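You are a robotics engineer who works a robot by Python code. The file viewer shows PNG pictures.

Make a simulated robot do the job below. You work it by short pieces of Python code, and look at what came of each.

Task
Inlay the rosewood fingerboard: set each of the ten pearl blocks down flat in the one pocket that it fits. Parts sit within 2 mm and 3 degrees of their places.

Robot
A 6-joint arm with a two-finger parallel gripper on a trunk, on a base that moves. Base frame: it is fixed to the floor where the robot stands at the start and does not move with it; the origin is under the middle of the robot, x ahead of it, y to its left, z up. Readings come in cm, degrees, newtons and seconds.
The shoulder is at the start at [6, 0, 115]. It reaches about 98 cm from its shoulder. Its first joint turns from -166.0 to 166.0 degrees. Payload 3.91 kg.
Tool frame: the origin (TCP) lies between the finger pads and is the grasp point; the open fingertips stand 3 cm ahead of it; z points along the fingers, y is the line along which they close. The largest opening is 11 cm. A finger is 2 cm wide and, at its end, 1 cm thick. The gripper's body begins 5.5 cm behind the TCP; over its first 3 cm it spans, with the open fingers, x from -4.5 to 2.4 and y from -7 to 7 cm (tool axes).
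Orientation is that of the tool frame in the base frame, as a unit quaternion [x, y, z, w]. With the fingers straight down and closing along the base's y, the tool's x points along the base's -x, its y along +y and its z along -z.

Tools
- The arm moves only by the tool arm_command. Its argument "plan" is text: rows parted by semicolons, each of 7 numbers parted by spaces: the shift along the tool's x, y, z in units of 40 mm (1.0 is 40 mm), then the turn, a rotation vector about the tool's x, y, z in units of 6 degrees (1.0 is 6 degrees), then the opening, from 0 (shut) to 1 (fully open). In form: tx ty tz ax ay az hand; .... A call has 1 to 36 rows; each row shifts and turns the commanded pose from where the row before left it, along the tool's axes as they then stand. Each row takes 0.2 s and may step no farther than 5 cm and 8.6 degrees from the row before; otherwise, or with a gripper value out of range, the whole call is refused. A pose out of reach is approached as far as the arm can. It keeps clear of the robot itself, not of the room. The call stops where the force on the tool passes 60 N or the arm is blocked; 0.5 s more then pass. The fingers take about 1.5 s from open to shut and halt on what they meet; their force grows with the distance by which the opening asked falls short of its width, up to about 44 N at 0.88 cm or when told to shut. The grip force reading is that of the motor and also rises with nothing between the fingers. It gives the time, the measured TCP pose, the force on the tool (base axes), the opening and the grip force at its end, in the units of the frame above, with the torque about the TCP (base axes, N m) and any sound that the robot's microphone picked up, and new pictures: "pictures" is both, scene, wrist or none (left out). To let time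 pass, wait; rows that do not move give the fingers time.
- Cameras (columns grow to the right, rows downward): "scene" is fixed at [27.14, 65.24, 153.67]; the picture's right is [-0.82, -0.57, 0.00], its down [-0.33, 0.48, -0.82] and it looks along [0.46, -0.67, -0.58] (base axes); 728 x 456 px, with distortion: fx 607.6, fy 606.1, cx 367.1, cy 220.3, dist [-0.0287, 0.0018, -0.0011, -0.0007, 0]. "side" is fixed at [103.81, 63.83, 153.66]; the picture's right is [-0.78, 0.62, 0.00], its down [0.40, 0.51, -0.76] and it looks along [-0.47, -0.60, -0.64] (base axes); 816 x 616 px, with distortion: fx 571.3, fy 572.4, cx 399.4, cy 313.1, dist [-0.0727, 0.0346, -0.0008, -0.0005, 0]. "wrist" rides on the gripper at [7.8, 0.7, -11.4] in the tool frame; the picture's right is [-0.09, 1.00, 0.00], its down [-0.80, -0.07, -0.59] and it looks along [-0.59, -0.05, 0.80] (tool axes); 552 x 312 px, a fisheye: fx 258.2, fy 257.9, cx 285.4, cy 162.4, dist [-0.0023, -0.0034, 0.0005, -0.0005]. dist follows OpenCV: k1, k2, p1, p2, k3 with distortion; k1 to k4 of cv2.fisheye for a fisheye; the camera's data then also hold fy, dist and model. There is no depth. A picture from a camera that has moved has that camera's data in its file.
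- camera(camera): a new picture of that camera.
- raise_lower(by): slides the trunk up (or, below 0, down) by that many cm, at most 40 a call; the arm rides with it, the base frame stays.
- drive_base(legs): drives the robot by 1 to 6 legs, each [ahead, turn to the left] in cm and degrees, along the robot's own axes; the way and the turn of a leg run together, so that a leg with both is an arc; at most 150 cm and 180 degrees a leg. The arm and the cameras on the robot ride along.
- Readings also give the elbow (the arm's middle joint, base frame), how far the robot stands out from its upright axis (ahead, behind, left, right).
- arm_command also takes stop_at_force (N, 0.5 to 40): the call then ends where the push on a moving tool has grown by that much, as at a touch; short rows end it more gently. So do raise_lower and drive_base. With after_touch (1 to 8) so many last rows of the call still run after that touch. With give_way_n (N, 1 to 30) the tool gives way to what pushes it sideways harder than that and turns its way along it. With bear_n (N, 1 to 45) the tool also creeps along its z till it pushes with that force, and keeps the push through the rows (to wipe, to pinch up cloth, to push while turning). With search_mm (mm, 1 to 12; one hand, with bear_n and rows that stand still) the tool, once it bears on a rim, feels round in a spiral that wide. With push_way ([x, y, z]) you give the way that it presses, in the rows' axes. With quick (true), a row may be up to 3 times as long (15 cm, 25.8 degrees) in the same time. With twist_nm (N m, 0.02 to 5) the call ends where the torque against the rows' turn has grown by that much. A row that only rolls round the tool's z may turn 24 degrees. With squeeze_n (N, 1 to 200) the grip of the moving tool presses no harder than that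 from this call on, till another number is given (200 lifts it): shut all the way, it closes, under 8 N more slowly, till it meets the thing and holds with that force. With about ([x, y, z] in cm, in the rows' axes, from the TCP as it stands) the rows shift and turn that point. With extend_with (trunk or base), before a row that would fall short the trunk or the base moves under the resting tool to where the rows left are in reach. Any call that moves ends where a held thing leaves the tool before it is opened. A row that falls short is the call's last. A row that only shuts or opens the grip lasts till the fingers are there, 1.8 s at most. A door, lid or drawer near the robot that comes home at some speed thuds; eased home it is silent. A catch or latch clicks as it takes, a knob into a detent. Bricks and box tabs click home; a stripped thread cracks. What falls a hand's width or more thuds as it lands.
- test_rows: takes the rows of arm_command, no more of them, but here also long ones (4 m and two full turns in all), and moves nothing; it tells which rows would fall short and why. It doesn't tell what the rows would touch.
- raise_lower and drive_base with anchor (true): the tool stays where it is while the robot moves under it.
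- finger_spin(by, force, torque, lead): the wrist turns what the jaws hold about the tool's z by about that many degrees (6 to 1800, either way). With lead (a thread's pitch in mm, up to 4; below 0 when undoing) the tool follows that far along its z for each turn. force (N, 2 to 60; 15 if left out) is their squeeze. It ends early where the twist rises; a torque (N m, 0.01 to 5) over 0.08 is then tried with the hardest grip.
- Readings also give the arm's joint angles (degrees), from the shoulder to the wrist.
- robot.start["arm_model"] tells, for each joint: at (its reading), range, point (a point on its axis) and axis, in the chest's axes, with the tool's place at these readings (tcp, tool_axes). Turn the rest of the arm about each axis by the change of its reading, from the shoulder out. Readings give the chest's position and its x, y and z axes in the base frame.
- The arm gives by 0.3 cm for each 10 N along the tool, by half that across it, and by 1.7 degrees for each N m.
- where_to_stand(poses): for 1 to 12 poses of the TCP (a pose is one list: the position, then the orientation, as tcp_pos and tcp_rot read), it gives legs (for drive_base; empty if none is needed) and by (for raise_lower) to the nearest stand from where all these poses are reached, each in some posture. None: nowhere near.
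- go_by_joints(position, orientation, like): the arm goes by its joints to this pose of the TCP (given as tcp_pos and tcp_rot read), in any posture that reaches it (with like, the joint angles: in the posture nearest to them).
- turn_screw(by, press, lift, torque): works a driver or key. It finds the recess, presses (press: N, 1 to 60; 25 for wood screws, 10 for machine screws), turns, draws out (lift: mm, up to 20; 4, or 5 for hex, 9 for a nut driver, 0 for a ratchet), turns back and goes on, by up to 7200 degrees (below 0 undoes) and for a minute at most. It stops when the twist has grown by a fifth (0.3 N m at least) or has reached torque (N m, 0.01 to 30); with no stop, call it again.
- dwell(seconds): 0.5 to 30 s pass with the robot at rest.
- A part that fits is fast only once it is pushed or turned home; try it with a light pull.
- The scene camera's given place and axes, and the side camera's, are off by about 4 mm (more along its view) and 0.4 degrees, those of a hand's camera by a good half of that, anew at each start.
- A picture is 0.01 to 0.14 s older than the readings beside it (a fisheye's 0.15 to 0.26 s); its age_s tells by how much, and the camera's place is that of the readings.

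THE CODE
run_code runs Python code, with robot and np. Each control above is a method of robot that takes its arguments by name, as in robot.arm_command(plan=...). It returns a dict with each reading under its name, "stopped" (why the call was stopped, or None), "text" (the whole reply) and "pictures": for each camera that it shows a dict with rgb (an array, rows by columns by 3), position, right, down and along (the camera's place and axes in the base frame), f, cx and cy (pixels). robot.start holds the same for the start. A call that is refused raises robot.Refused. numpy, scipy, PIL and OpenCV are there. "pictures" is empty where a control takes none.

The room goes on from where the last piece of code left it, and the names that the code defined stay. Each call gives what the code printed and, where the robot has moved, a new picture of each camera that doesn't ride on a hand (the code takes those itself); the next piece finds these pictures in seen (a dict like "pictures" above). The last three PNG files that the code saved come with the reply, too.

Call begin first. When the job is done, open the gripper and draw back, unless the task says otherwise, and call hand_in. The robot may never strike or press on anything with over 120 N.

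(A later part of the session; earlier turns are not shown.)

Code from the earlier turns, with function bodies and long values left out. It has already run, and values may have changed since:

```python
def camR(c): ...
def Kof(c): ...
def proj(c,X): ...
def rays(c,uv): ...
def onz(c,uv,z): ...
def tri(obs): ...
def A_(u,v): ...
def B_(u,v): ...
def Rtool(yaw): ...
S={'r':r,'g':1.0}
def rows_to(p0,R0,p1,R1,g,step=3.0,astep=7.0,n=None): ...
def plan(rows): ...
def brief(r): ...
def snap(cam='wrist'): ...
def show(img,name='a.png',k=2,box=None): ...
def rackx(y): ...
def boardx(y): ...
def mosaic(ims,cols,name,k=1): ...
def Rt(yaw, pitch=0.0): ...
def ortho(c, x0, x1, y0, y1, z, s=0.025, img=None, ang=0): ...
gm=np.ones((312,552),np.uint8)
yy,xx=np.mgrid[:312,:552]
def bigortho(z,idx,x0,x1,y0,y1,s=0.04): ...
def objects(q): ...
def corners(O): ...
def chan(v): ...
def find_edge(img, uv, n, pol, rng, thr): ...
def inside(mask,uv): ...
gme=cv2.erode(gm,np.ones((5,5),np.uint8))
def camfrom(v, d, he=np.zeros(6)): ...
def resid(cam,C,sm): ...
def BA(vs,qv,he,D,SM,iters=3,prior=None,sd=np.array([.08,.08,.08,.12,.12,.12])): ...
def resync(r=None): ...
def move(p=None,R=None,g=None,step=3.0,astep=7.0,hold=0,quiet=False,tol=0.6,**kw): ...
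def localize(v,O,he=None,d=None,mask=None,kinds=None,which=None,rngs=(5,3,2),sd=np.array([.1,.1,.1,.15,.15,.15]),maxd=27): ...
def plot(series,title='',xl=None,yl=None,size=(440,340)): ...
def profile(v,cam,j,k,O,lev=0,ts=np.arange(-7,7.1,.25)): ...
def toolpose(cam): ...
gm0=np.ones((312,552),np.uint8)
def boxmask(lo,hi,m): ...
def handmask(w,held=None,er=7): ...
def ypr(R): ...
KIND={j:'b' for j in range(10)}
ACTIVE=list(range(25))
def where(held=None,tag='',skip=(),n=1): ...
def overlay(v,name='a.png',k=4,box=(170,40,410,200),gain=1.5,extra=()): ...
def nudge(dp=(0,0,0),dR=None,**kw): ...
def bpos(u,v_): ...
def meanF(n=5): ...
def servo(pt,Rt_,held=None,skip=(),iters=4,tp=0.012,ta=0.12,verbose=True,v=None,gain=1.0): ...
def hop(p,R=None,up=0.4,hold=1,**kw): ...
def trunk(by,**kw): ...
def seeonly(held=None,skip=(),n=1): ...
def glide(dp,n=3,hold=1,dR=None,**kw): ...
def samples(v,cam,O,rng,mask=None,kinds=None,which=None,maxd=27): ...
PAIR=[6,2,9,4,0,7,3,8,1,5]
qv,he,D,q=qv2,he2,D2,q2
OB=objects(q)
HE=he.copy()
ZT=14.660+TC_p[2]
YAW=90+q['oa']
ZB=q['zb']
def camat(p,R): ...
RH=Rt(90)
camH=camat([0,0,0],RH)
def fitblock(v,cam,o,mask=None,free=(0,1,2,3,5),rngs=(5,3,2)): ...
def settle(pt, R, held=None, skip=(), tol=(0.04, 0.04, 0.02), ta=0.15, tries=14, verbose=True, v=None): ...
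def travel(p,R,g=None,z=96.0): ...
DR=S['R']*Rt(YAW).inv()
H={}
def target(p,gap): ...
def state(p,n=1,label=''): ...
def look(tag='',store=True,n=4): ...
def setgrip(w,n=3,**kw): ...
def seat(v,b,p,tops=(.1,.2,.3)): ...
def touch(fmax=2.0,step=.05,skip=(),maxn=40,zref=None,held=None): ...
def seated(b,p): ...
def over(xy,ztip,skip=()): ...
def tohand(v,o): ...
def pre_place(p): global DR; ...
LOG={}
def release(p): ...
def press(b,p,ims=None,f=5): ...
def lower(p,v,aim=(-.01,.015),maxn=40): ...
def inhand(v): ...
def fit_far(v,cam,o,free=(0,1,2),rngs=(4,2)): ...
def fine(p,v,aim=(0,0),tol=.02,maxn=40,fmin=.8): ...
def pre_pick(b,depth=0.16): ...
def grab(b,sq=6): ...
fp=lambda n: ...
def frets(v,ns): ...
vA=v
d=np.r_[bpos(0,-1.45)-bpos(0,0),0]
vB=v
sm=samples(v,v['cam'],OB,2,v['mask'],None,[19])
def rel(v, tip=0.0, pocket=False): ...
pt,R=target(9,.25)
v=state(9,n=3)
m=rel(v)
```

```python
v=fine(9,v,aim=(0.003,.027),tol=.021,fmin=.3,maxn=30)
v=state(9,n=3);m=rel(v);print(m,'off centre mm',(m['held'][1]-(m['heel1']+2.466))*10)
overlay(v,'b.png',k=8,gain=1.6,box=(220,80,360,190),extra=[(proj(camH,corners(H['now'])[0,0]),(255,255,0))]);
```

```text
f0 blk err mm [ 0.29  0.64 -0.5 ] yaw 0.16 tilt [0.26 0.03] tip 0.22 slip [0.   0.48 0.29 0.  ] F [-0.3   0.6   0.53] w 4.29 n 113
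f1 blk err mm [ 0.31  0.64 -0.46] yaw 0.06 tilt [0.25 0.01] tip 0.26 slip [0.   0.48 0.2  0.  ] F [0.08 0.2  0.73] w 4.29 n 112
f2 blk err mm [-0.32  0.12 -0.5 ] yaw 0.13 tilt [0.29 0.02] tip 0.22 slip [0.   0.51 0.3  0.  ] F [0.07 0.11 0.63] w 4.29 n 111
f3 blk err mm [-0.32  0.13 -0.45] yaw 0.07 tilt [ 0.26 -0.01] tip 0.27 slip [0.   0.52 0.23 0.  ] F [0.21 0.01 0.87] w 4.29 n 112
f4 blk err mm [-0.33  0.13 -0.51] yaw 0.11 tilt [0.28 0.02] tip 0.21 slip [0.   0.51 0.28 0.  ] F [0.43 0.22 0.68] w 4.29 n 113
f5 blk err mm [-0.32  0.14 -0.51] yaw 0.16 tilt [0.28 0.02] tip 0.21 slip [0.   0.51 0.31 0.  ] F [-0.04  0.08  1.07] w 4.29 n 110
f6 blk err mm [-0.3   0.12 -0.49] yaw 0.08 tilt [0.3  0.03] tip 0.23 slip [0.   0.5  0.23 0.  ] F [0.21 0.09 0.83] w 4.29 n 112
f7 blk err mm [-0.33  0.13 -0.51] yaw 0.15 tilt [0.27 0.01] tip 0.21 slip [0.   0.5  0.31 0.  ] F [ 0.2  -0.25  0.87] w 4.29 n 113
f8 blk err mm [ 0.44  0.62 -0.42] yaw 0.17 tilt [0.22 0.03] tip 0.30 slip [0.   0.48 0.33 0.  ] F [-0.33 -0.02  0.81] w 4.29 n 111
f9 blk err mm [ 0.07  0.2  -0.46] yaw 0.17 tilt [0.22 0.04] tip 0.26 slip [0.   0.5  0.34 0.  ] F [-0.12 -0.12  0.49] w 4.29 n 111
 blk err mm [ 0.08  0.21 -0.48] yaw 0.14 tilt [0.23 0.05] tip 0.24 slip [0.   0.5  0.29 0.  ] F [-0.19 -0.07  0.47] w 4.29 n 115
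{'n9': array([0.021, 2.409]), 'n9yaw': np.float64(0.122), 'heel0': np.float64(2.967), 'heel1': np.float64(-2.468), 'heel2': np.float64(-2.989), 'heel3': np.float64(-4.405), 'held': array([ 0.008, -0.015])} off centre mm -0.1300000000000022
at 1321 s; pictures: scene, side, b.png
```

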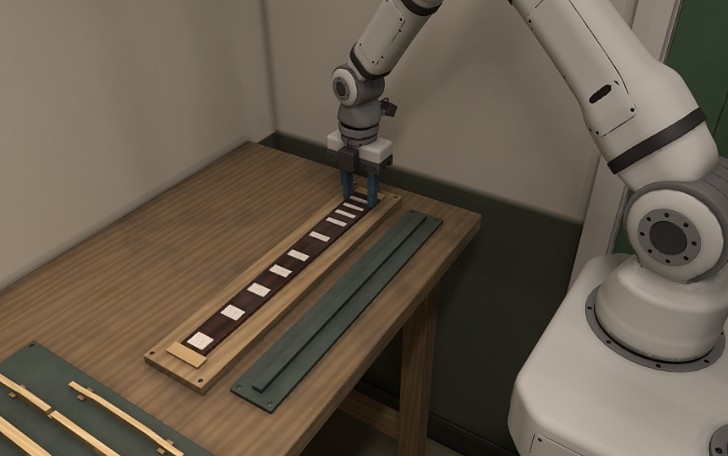

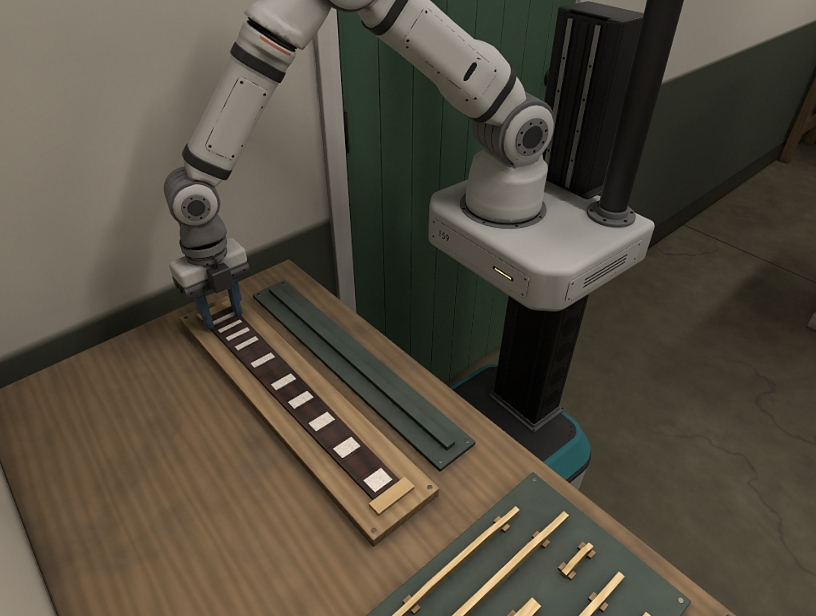

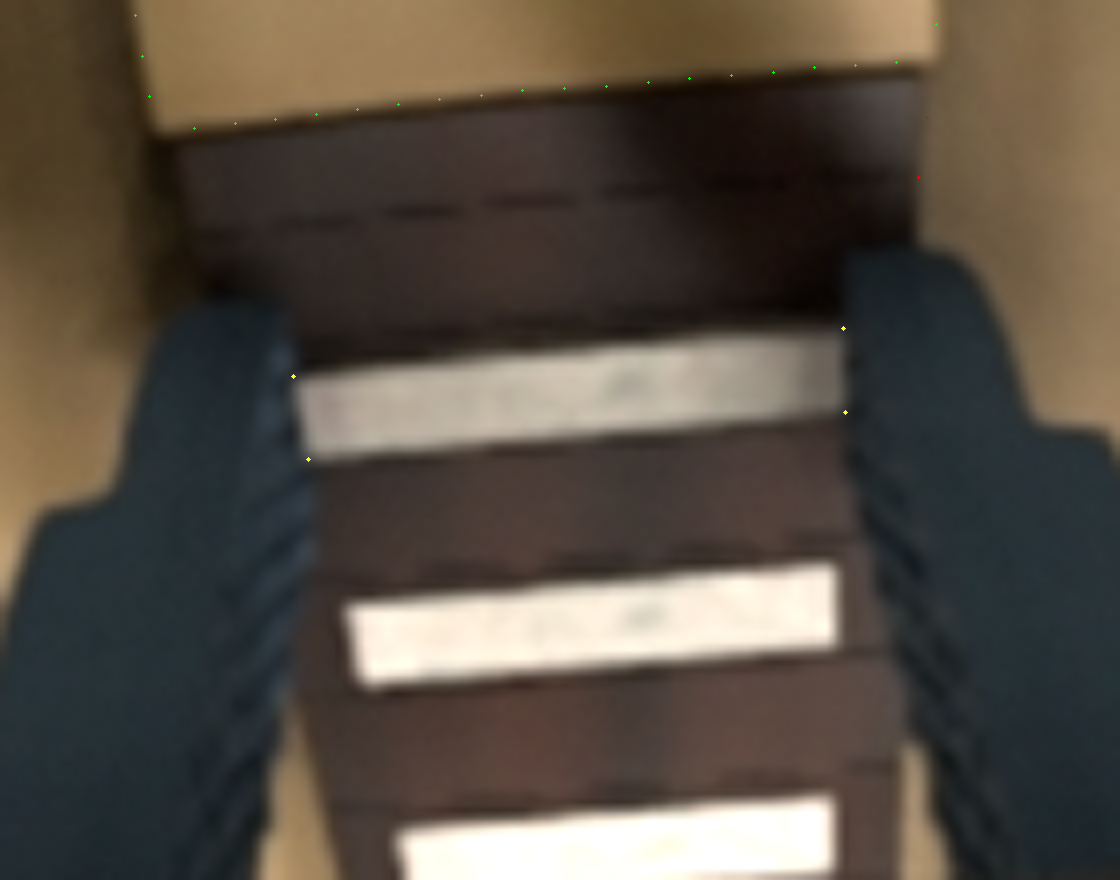

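```python
v,ims=release(9);mosaic(ims,2,'a.png')
o=OB[19].copy();o[3:6]=OB[5,3:6];o[6]=ZB+.16
o2,_,_=fitblock(v,v['cam'],o);print((o2-o).round(3))
```

```text
opened: F [-0.28, -0.22, 1.01] tip 0.35 w 4.78
  if top at 0.16 : off mm [-0.26 -0.02 -0.14] yaw 0.26
  if top at 0.16 : off mm [-0.21  0.01 -0.13] yaw 0.18
[-0.021  0.004  0.26  -0.012 -0.012 -0.006  0.     0.029]
at 1325 s; pictures: scene, side, a.png
```

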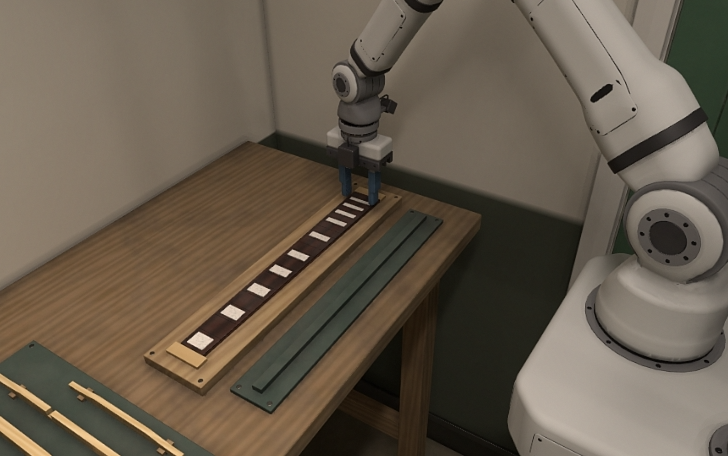

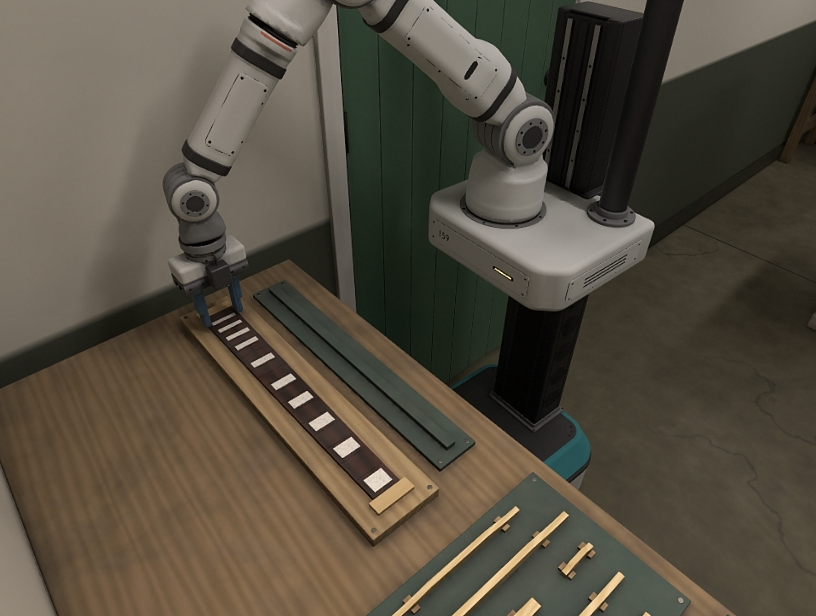

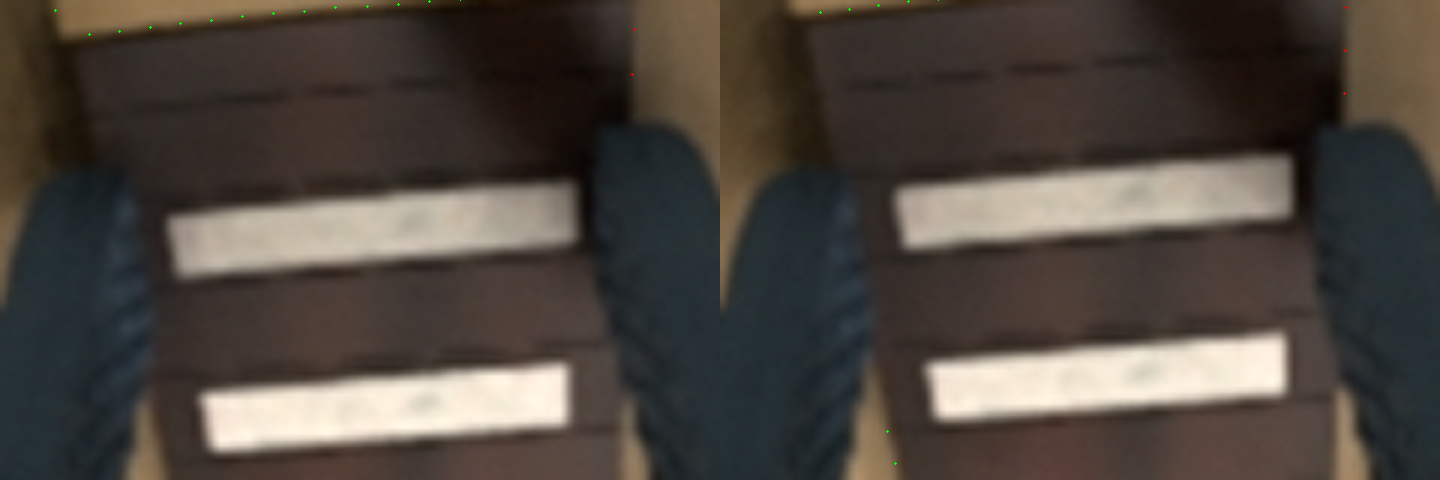

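```python
v=press(5,9);print(LOG)
move([S['p'][0],S['p'][1],97],g=1.0,step=1.0,quiet=True,hold=3)
fin=[]
for y in np.arange(-13,33,3.75):
    move([boardx(y)+.2,y,96],quiet=True);fin.append(look(store=False))
move([79,27,99],quiet=True);move([79,27,99],DR*Rt(YAW-90),quiet=True,hold=1);move([79,27,99],DR*Rt(YAW-180),quiet=True,hold=1)
for y in np.arange(30,-17,-3.75):
    move([boardx(y)+.2,y,96],quiet=True);fin.append(look(store=False))
print(len(fin),brief(S['r']))
```

```text
touch after 9 steps: tip 1.05 mm F [-0.19, 0.13, 3.07] xy [ 82.01 -12.66] [92.31  0.09 -0.04] n 138
touch after 3 steps: tip 1.02 mm F [-0.49, -0.27, 5.02] xy [ 82.02 -12.66] [92.33  0.11 -0.06] n 137
  if top at 0.16 : off mm [ 0.12  0.15 -0.11] yaw -0.2
{1: (np.float64(1.4415971299652597), np.float64(1.3045821548864467)), 2: (np.float64(1.2988703166183768), np.float64(1.2514947281839284)), 3: (np.float64(1.2840135563459398), np.float64(1.2431030863673698)), 4: (np.float64(1.3328744202748055), np.float64(1.2706255208155426)), 5: (np.float64(1.259993243082107), np.float64(1.2213486583705446)), 6: (np.float64(1.0134428493074665), np.float64(0.9898231414931047)), 7: (np.float64(1.0218579254619442), np.float64(0.9777332720163656)), 8: (np.float64(0.975988924944744), np.float64(0.9339575741761053)), 9: (np.float64(1.0516998473886474), np.float64(1.0226463443557066))}
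clock: 1395.7
tcp_pos: [80.96, -0.26, 95.88]
tcp_rot: [0.69, 0.724, 0.001, 0.001]
contact_force: [-1.3, -0.1, -0.3]
wrist_torque: [0.01, 0.02, 0.05]
grip_width: 10.99
finger_force: 0.1
joint angles: [0.2, 38.1, 0.0, 105.7, 0.0, 36.0, 87.1]
elbow: [55.98, -0.2, 143.94]
joints allow a turn about the tool's z of: [80.0, -260.0]
trunk travel left (down, up): [-57.4, 3.6]
robot x, y, heading: [22.47, -0.1, 0.1]
stands out: [65.7, 26.0, 26.3, 26.3]
chest position: [22.34, -0.02, 115.0]
chest axes: [[1.0, 0.0, -0.0002], [0.0, 1.0, 0.0003], [0.0002, -0.0003, 1.0]]
Traceback (most recent call last):
  File "code58", line 9, in <module>
    move([boardx(y)+.2,y,96],quiet=True);fin.append(look(store=False))
    ~~~~^^^^^^^^^^^^^^^^^^^^^^^^^^^^^^^^
  File "code12", line 10, in move
    print(r['text']);resync(r);raise RuntimeError('pose mismatch %.2f cm %.1f deg'%(dp,da))
                               ^^^^^^^^^^^^^^^^^^^^^^^^^^^^^^^^^^^^^^^^^^^^^^^^^^^^^^^^^^^^
RuntimeError: pose mismatch 0.65 cm 0.3 deg
at 1396 s; pictures: scene, side, a.png
```

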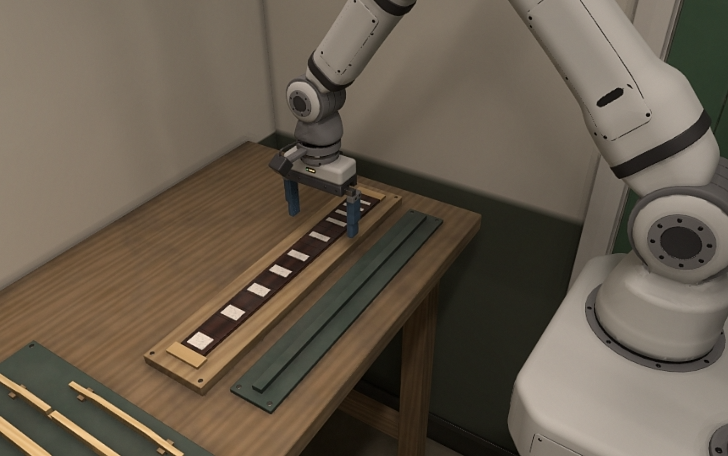

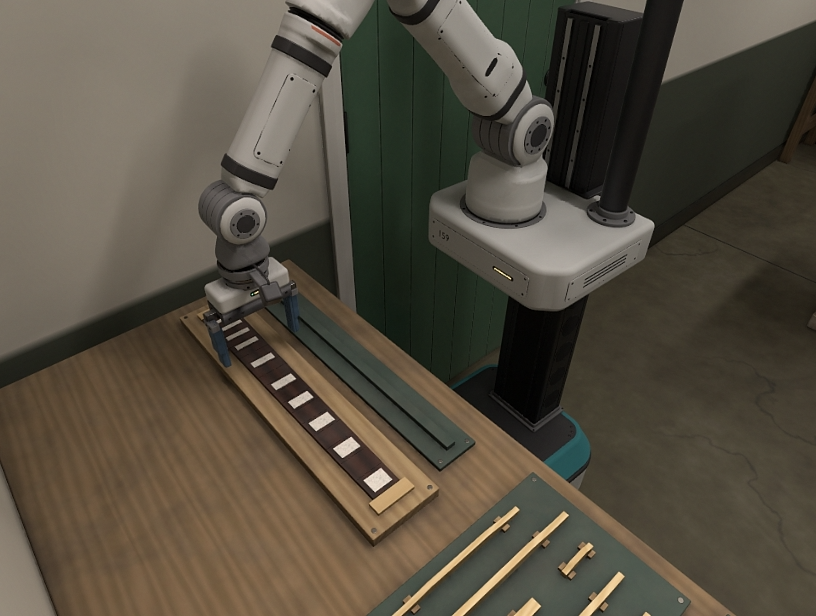

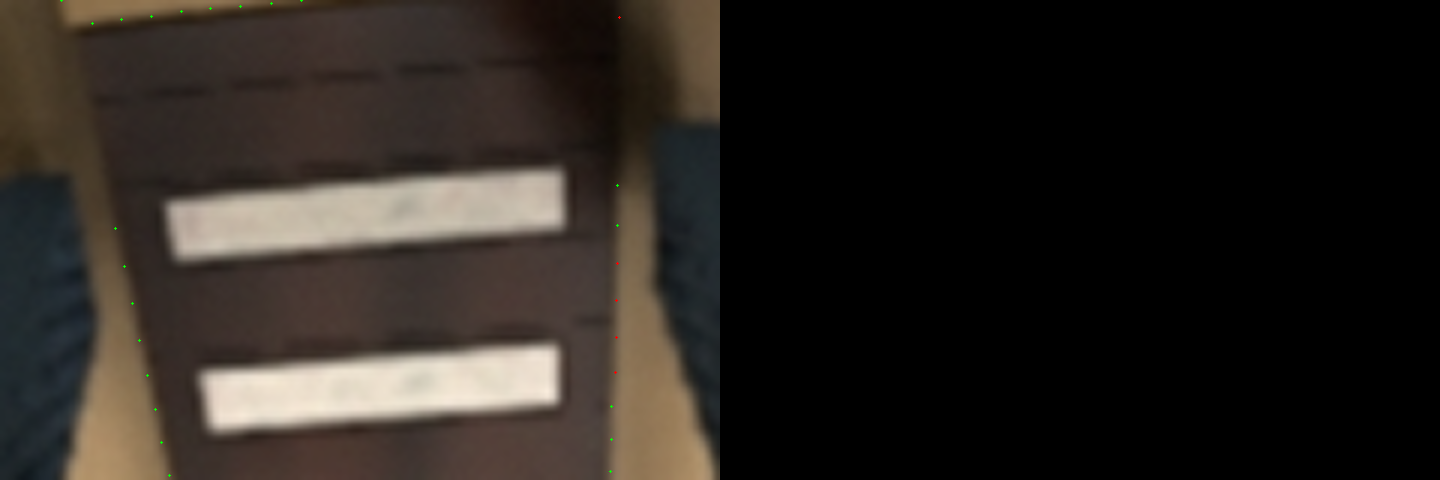

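```python
for y in np.arange(-3.75,-17,-3.75):
    move([boardx(y),y,96],quiet=True);fin.append(look(store=False))
r=move([S['p'][0],S['p'][1],104],hold=1)
r=move([66,2,114],hold=2)
# joint fit: camera poses, and x, y, yaw, height and two tilts of each block
OF=OB.copy()
W_=list(range(10))+[20,21,22,23,24]
Df=[localize(v,OF,mask=gme,which=W_,kinds=KIND,maxd=24)[0] for v in fin]
X0=np.zeros((10,6))
def cornersT(X):
    O=OF.copy();O[:10,0]+=X[:,0];O[:10,1]+=X[:,1];O[:10,2]+=X[:,2];O[:10,6]+=X[:,3];C=corners(O)
    C[:10,:,:,2]+=(C[:10,:,:,0]-O[:10,0,None,None])*np.radians(X[:,4])[:,None,None]+(C[:10,:,:,1]-O[:10,1,None,None])*np.radians(X[:,5])[:,None,None]
    return O,C
Df=np.array(Df);N=60+6*len(fin)
for outer in range(3):
    O,C=cornersT(X0);SMf=[samples(v,camfrom(v,Df[i],HE),O,2,gme,KIND,W_,24) for i,v in enumerate(fin)]
    for it in range(2):
        C=cornersT(X0)[1];Cs=[cornersT(X0+1e-4*np.eye(60)[a].reshape(10,6))[1] for a in range(60)]
        Hh=np.zeros((N,N));g=np.zeros(N)
        for i,v in enumerate(fin):
            sm=SMf[i];cam=camfrom(v,Df[i],HE);r_=resid(cam,C,sm);js=set(sm[:,0].astype(int))
            cols=[a for a in range(60) if a//6 in js];J=[(resid(cam,Cs[a],sm)-r_)/1e-4 for a in cols]
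            for a in range(6): cols.append(60+6*i+a);J.append((resid(camfrom(v,Df[i]+1e-4*np.eye(6)[a],HE),C,sm)-r_)/1e-4)
            J=np.array(J).T;w=1/sm[:,8]**2/(1+(r_/sm[:,8]/1.5)**2);Hh[np.ix_(cols,cols)]+=J.T@(J*w[:,None]);g[cols]+=J.T@(w*r_)
        x=np.r_[X0.ravel(),Df.ravel()];s=np.r_[np.tile([1,1,10,1,30,30],10),np.tile([.08,.08,.08,.12,.12,.12],len(fin))]
        x-=np.linalg.solve(Hh+np.diag(1/s**2),g+x/s**2);X0=x[:60].reshape(10,6);Df=x[60:].reshape(-1,6)
for p,b in enumerate(PAIR): print('pocket',p,'off mm',(X0[b,:2]*10).round(2),'yaw',X0[b,2].round(2),'proud mm',(X0[b,3]*10+1).round(2),'tilt along/across',X0[b,4:].round(1))
acc=0;wt=0
for i,v in enumerate(fin):
    cam=camfrom(v,Df[i],HE);cam['rgb']=v['rgb'];w=(gm*np.exp(-((xx-285)/90.)**2-((yy-45)/40.)**2)+gm*1e-6).astype(np.float32)
    Wt=ortho(cam,76,87,-19,35,ZB+.05,.035,img=w).clip(0)**2;acc=acc+ortho(cam,76,87,-19,35,ZB+.05,.035).astype(float)*Wt[...,None];wt=wt+Wt
show(np.clip(acc/np.maximum(wt,1e-20)[...,None]*1.2,0,255).astype(np.uint8),'a.png',1)
show(snap('side')['rgb'],'b.png',4,(160,260,500,560))
```

```text
t1403.8 p[82.09, -14.87, 103.93] ypr[-87.25  -0.     0.16] F[-0.6, -0.5, -0.1] T[0.0, -0.01, 0.02] w10.99 ff0.0 stop:None
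t1406.2 p[66.21, 2.05, 114.1] ypr[-87.25  -0.     0.16] F[0.3, 0.9, -0.2] T[-0.01, -0.01, -0.01] w10.99 ff0.1 stop:None
pocket 0 off mm [0.27 0.28] yaw 0.04 proud mm 1.47 tilt along/across [0.2 0.1]
pocket 1 off mm [-0.19 -0.17] yaw 0.12 proud mm 1.21 tilt along/across [-0.3  0.1]
pocket 2 off mm [-0.26  0.33] yaw 0.13 proud mm 0.91 tilt along/across [-0.1 -0.5]
pocket 3 off mm [-0.12 -0.15] yaw 0.17 proud mm 1.03 tilt along/across [-0.1 -0.4]
pocket 4 off mm [-0.22 -0.28] yaw 0.06 proud mm 1.05 tilt along/across [-0.3 -0.7]
pocket 5 off mm [ 0.03 -0.1 ] yaw -0.21 proud mm 1.03 tilt along/across [-0.3 -0.6]
pocket 6 off mm [0.1  0.09] yaw 0.49 proud mm 1.08 tilt along/across [-0.2 -0.8]
pocket 7 off mm [0.17 0.29] yaw -0.02 proud mm 1.0 tilt along/across [-0.1 -1.8]
pocket 8 off mm [0.26 0.24] yaw 0.05 proud mm 1.14 tilt along/across [-0.2 -1.4]
pocket 9 off mm [0.14 0.32] yaw 0.03 proud mm 1.17 tilt along/across [-0.1 -2.3]
at 1406 s; pictures: scene, side, a.png, b.png
```

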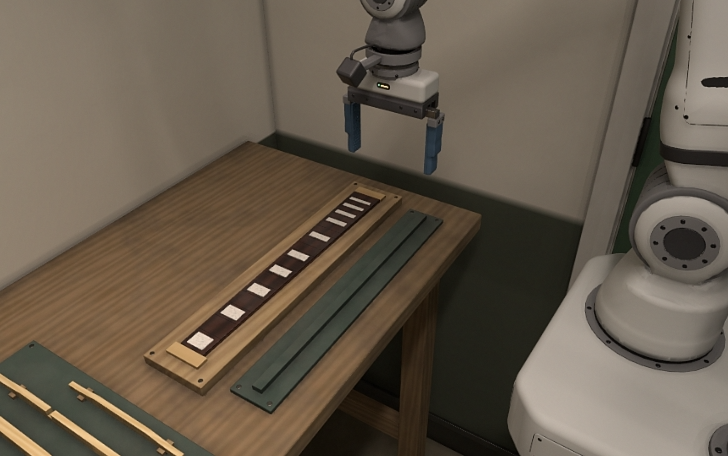

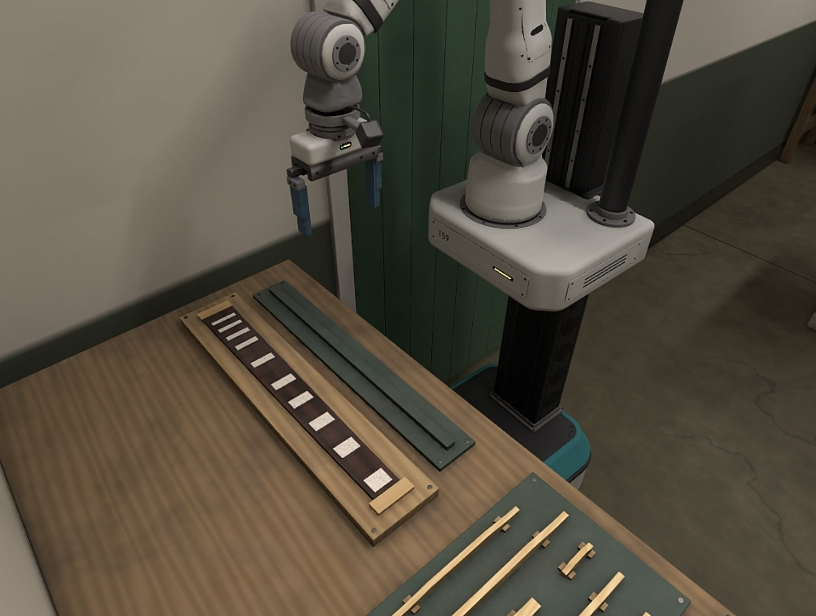

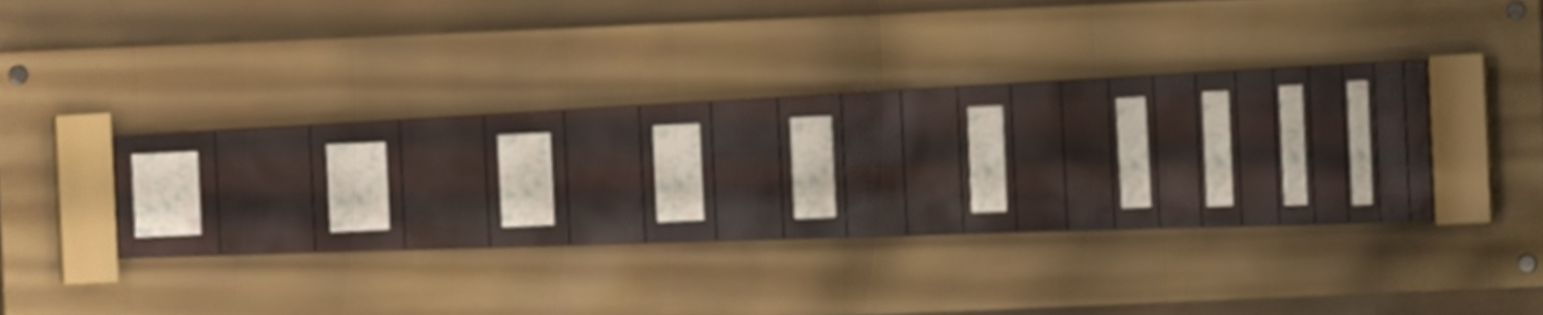

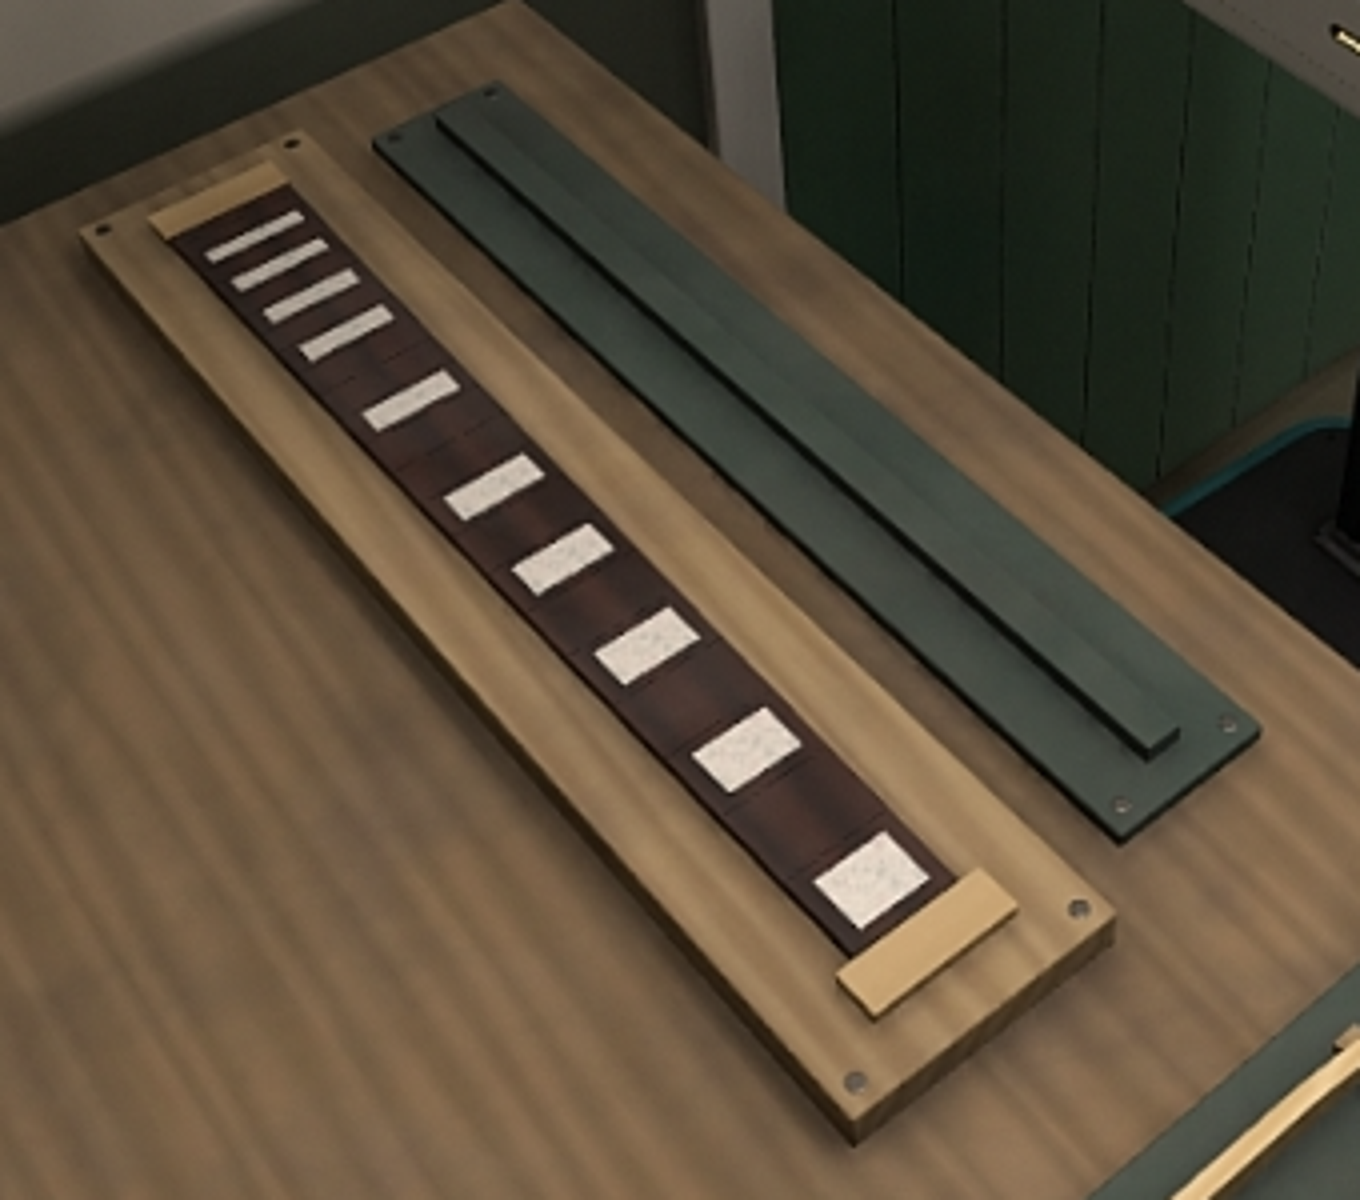

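Request:
hand_in()

```text
Handed in.
```

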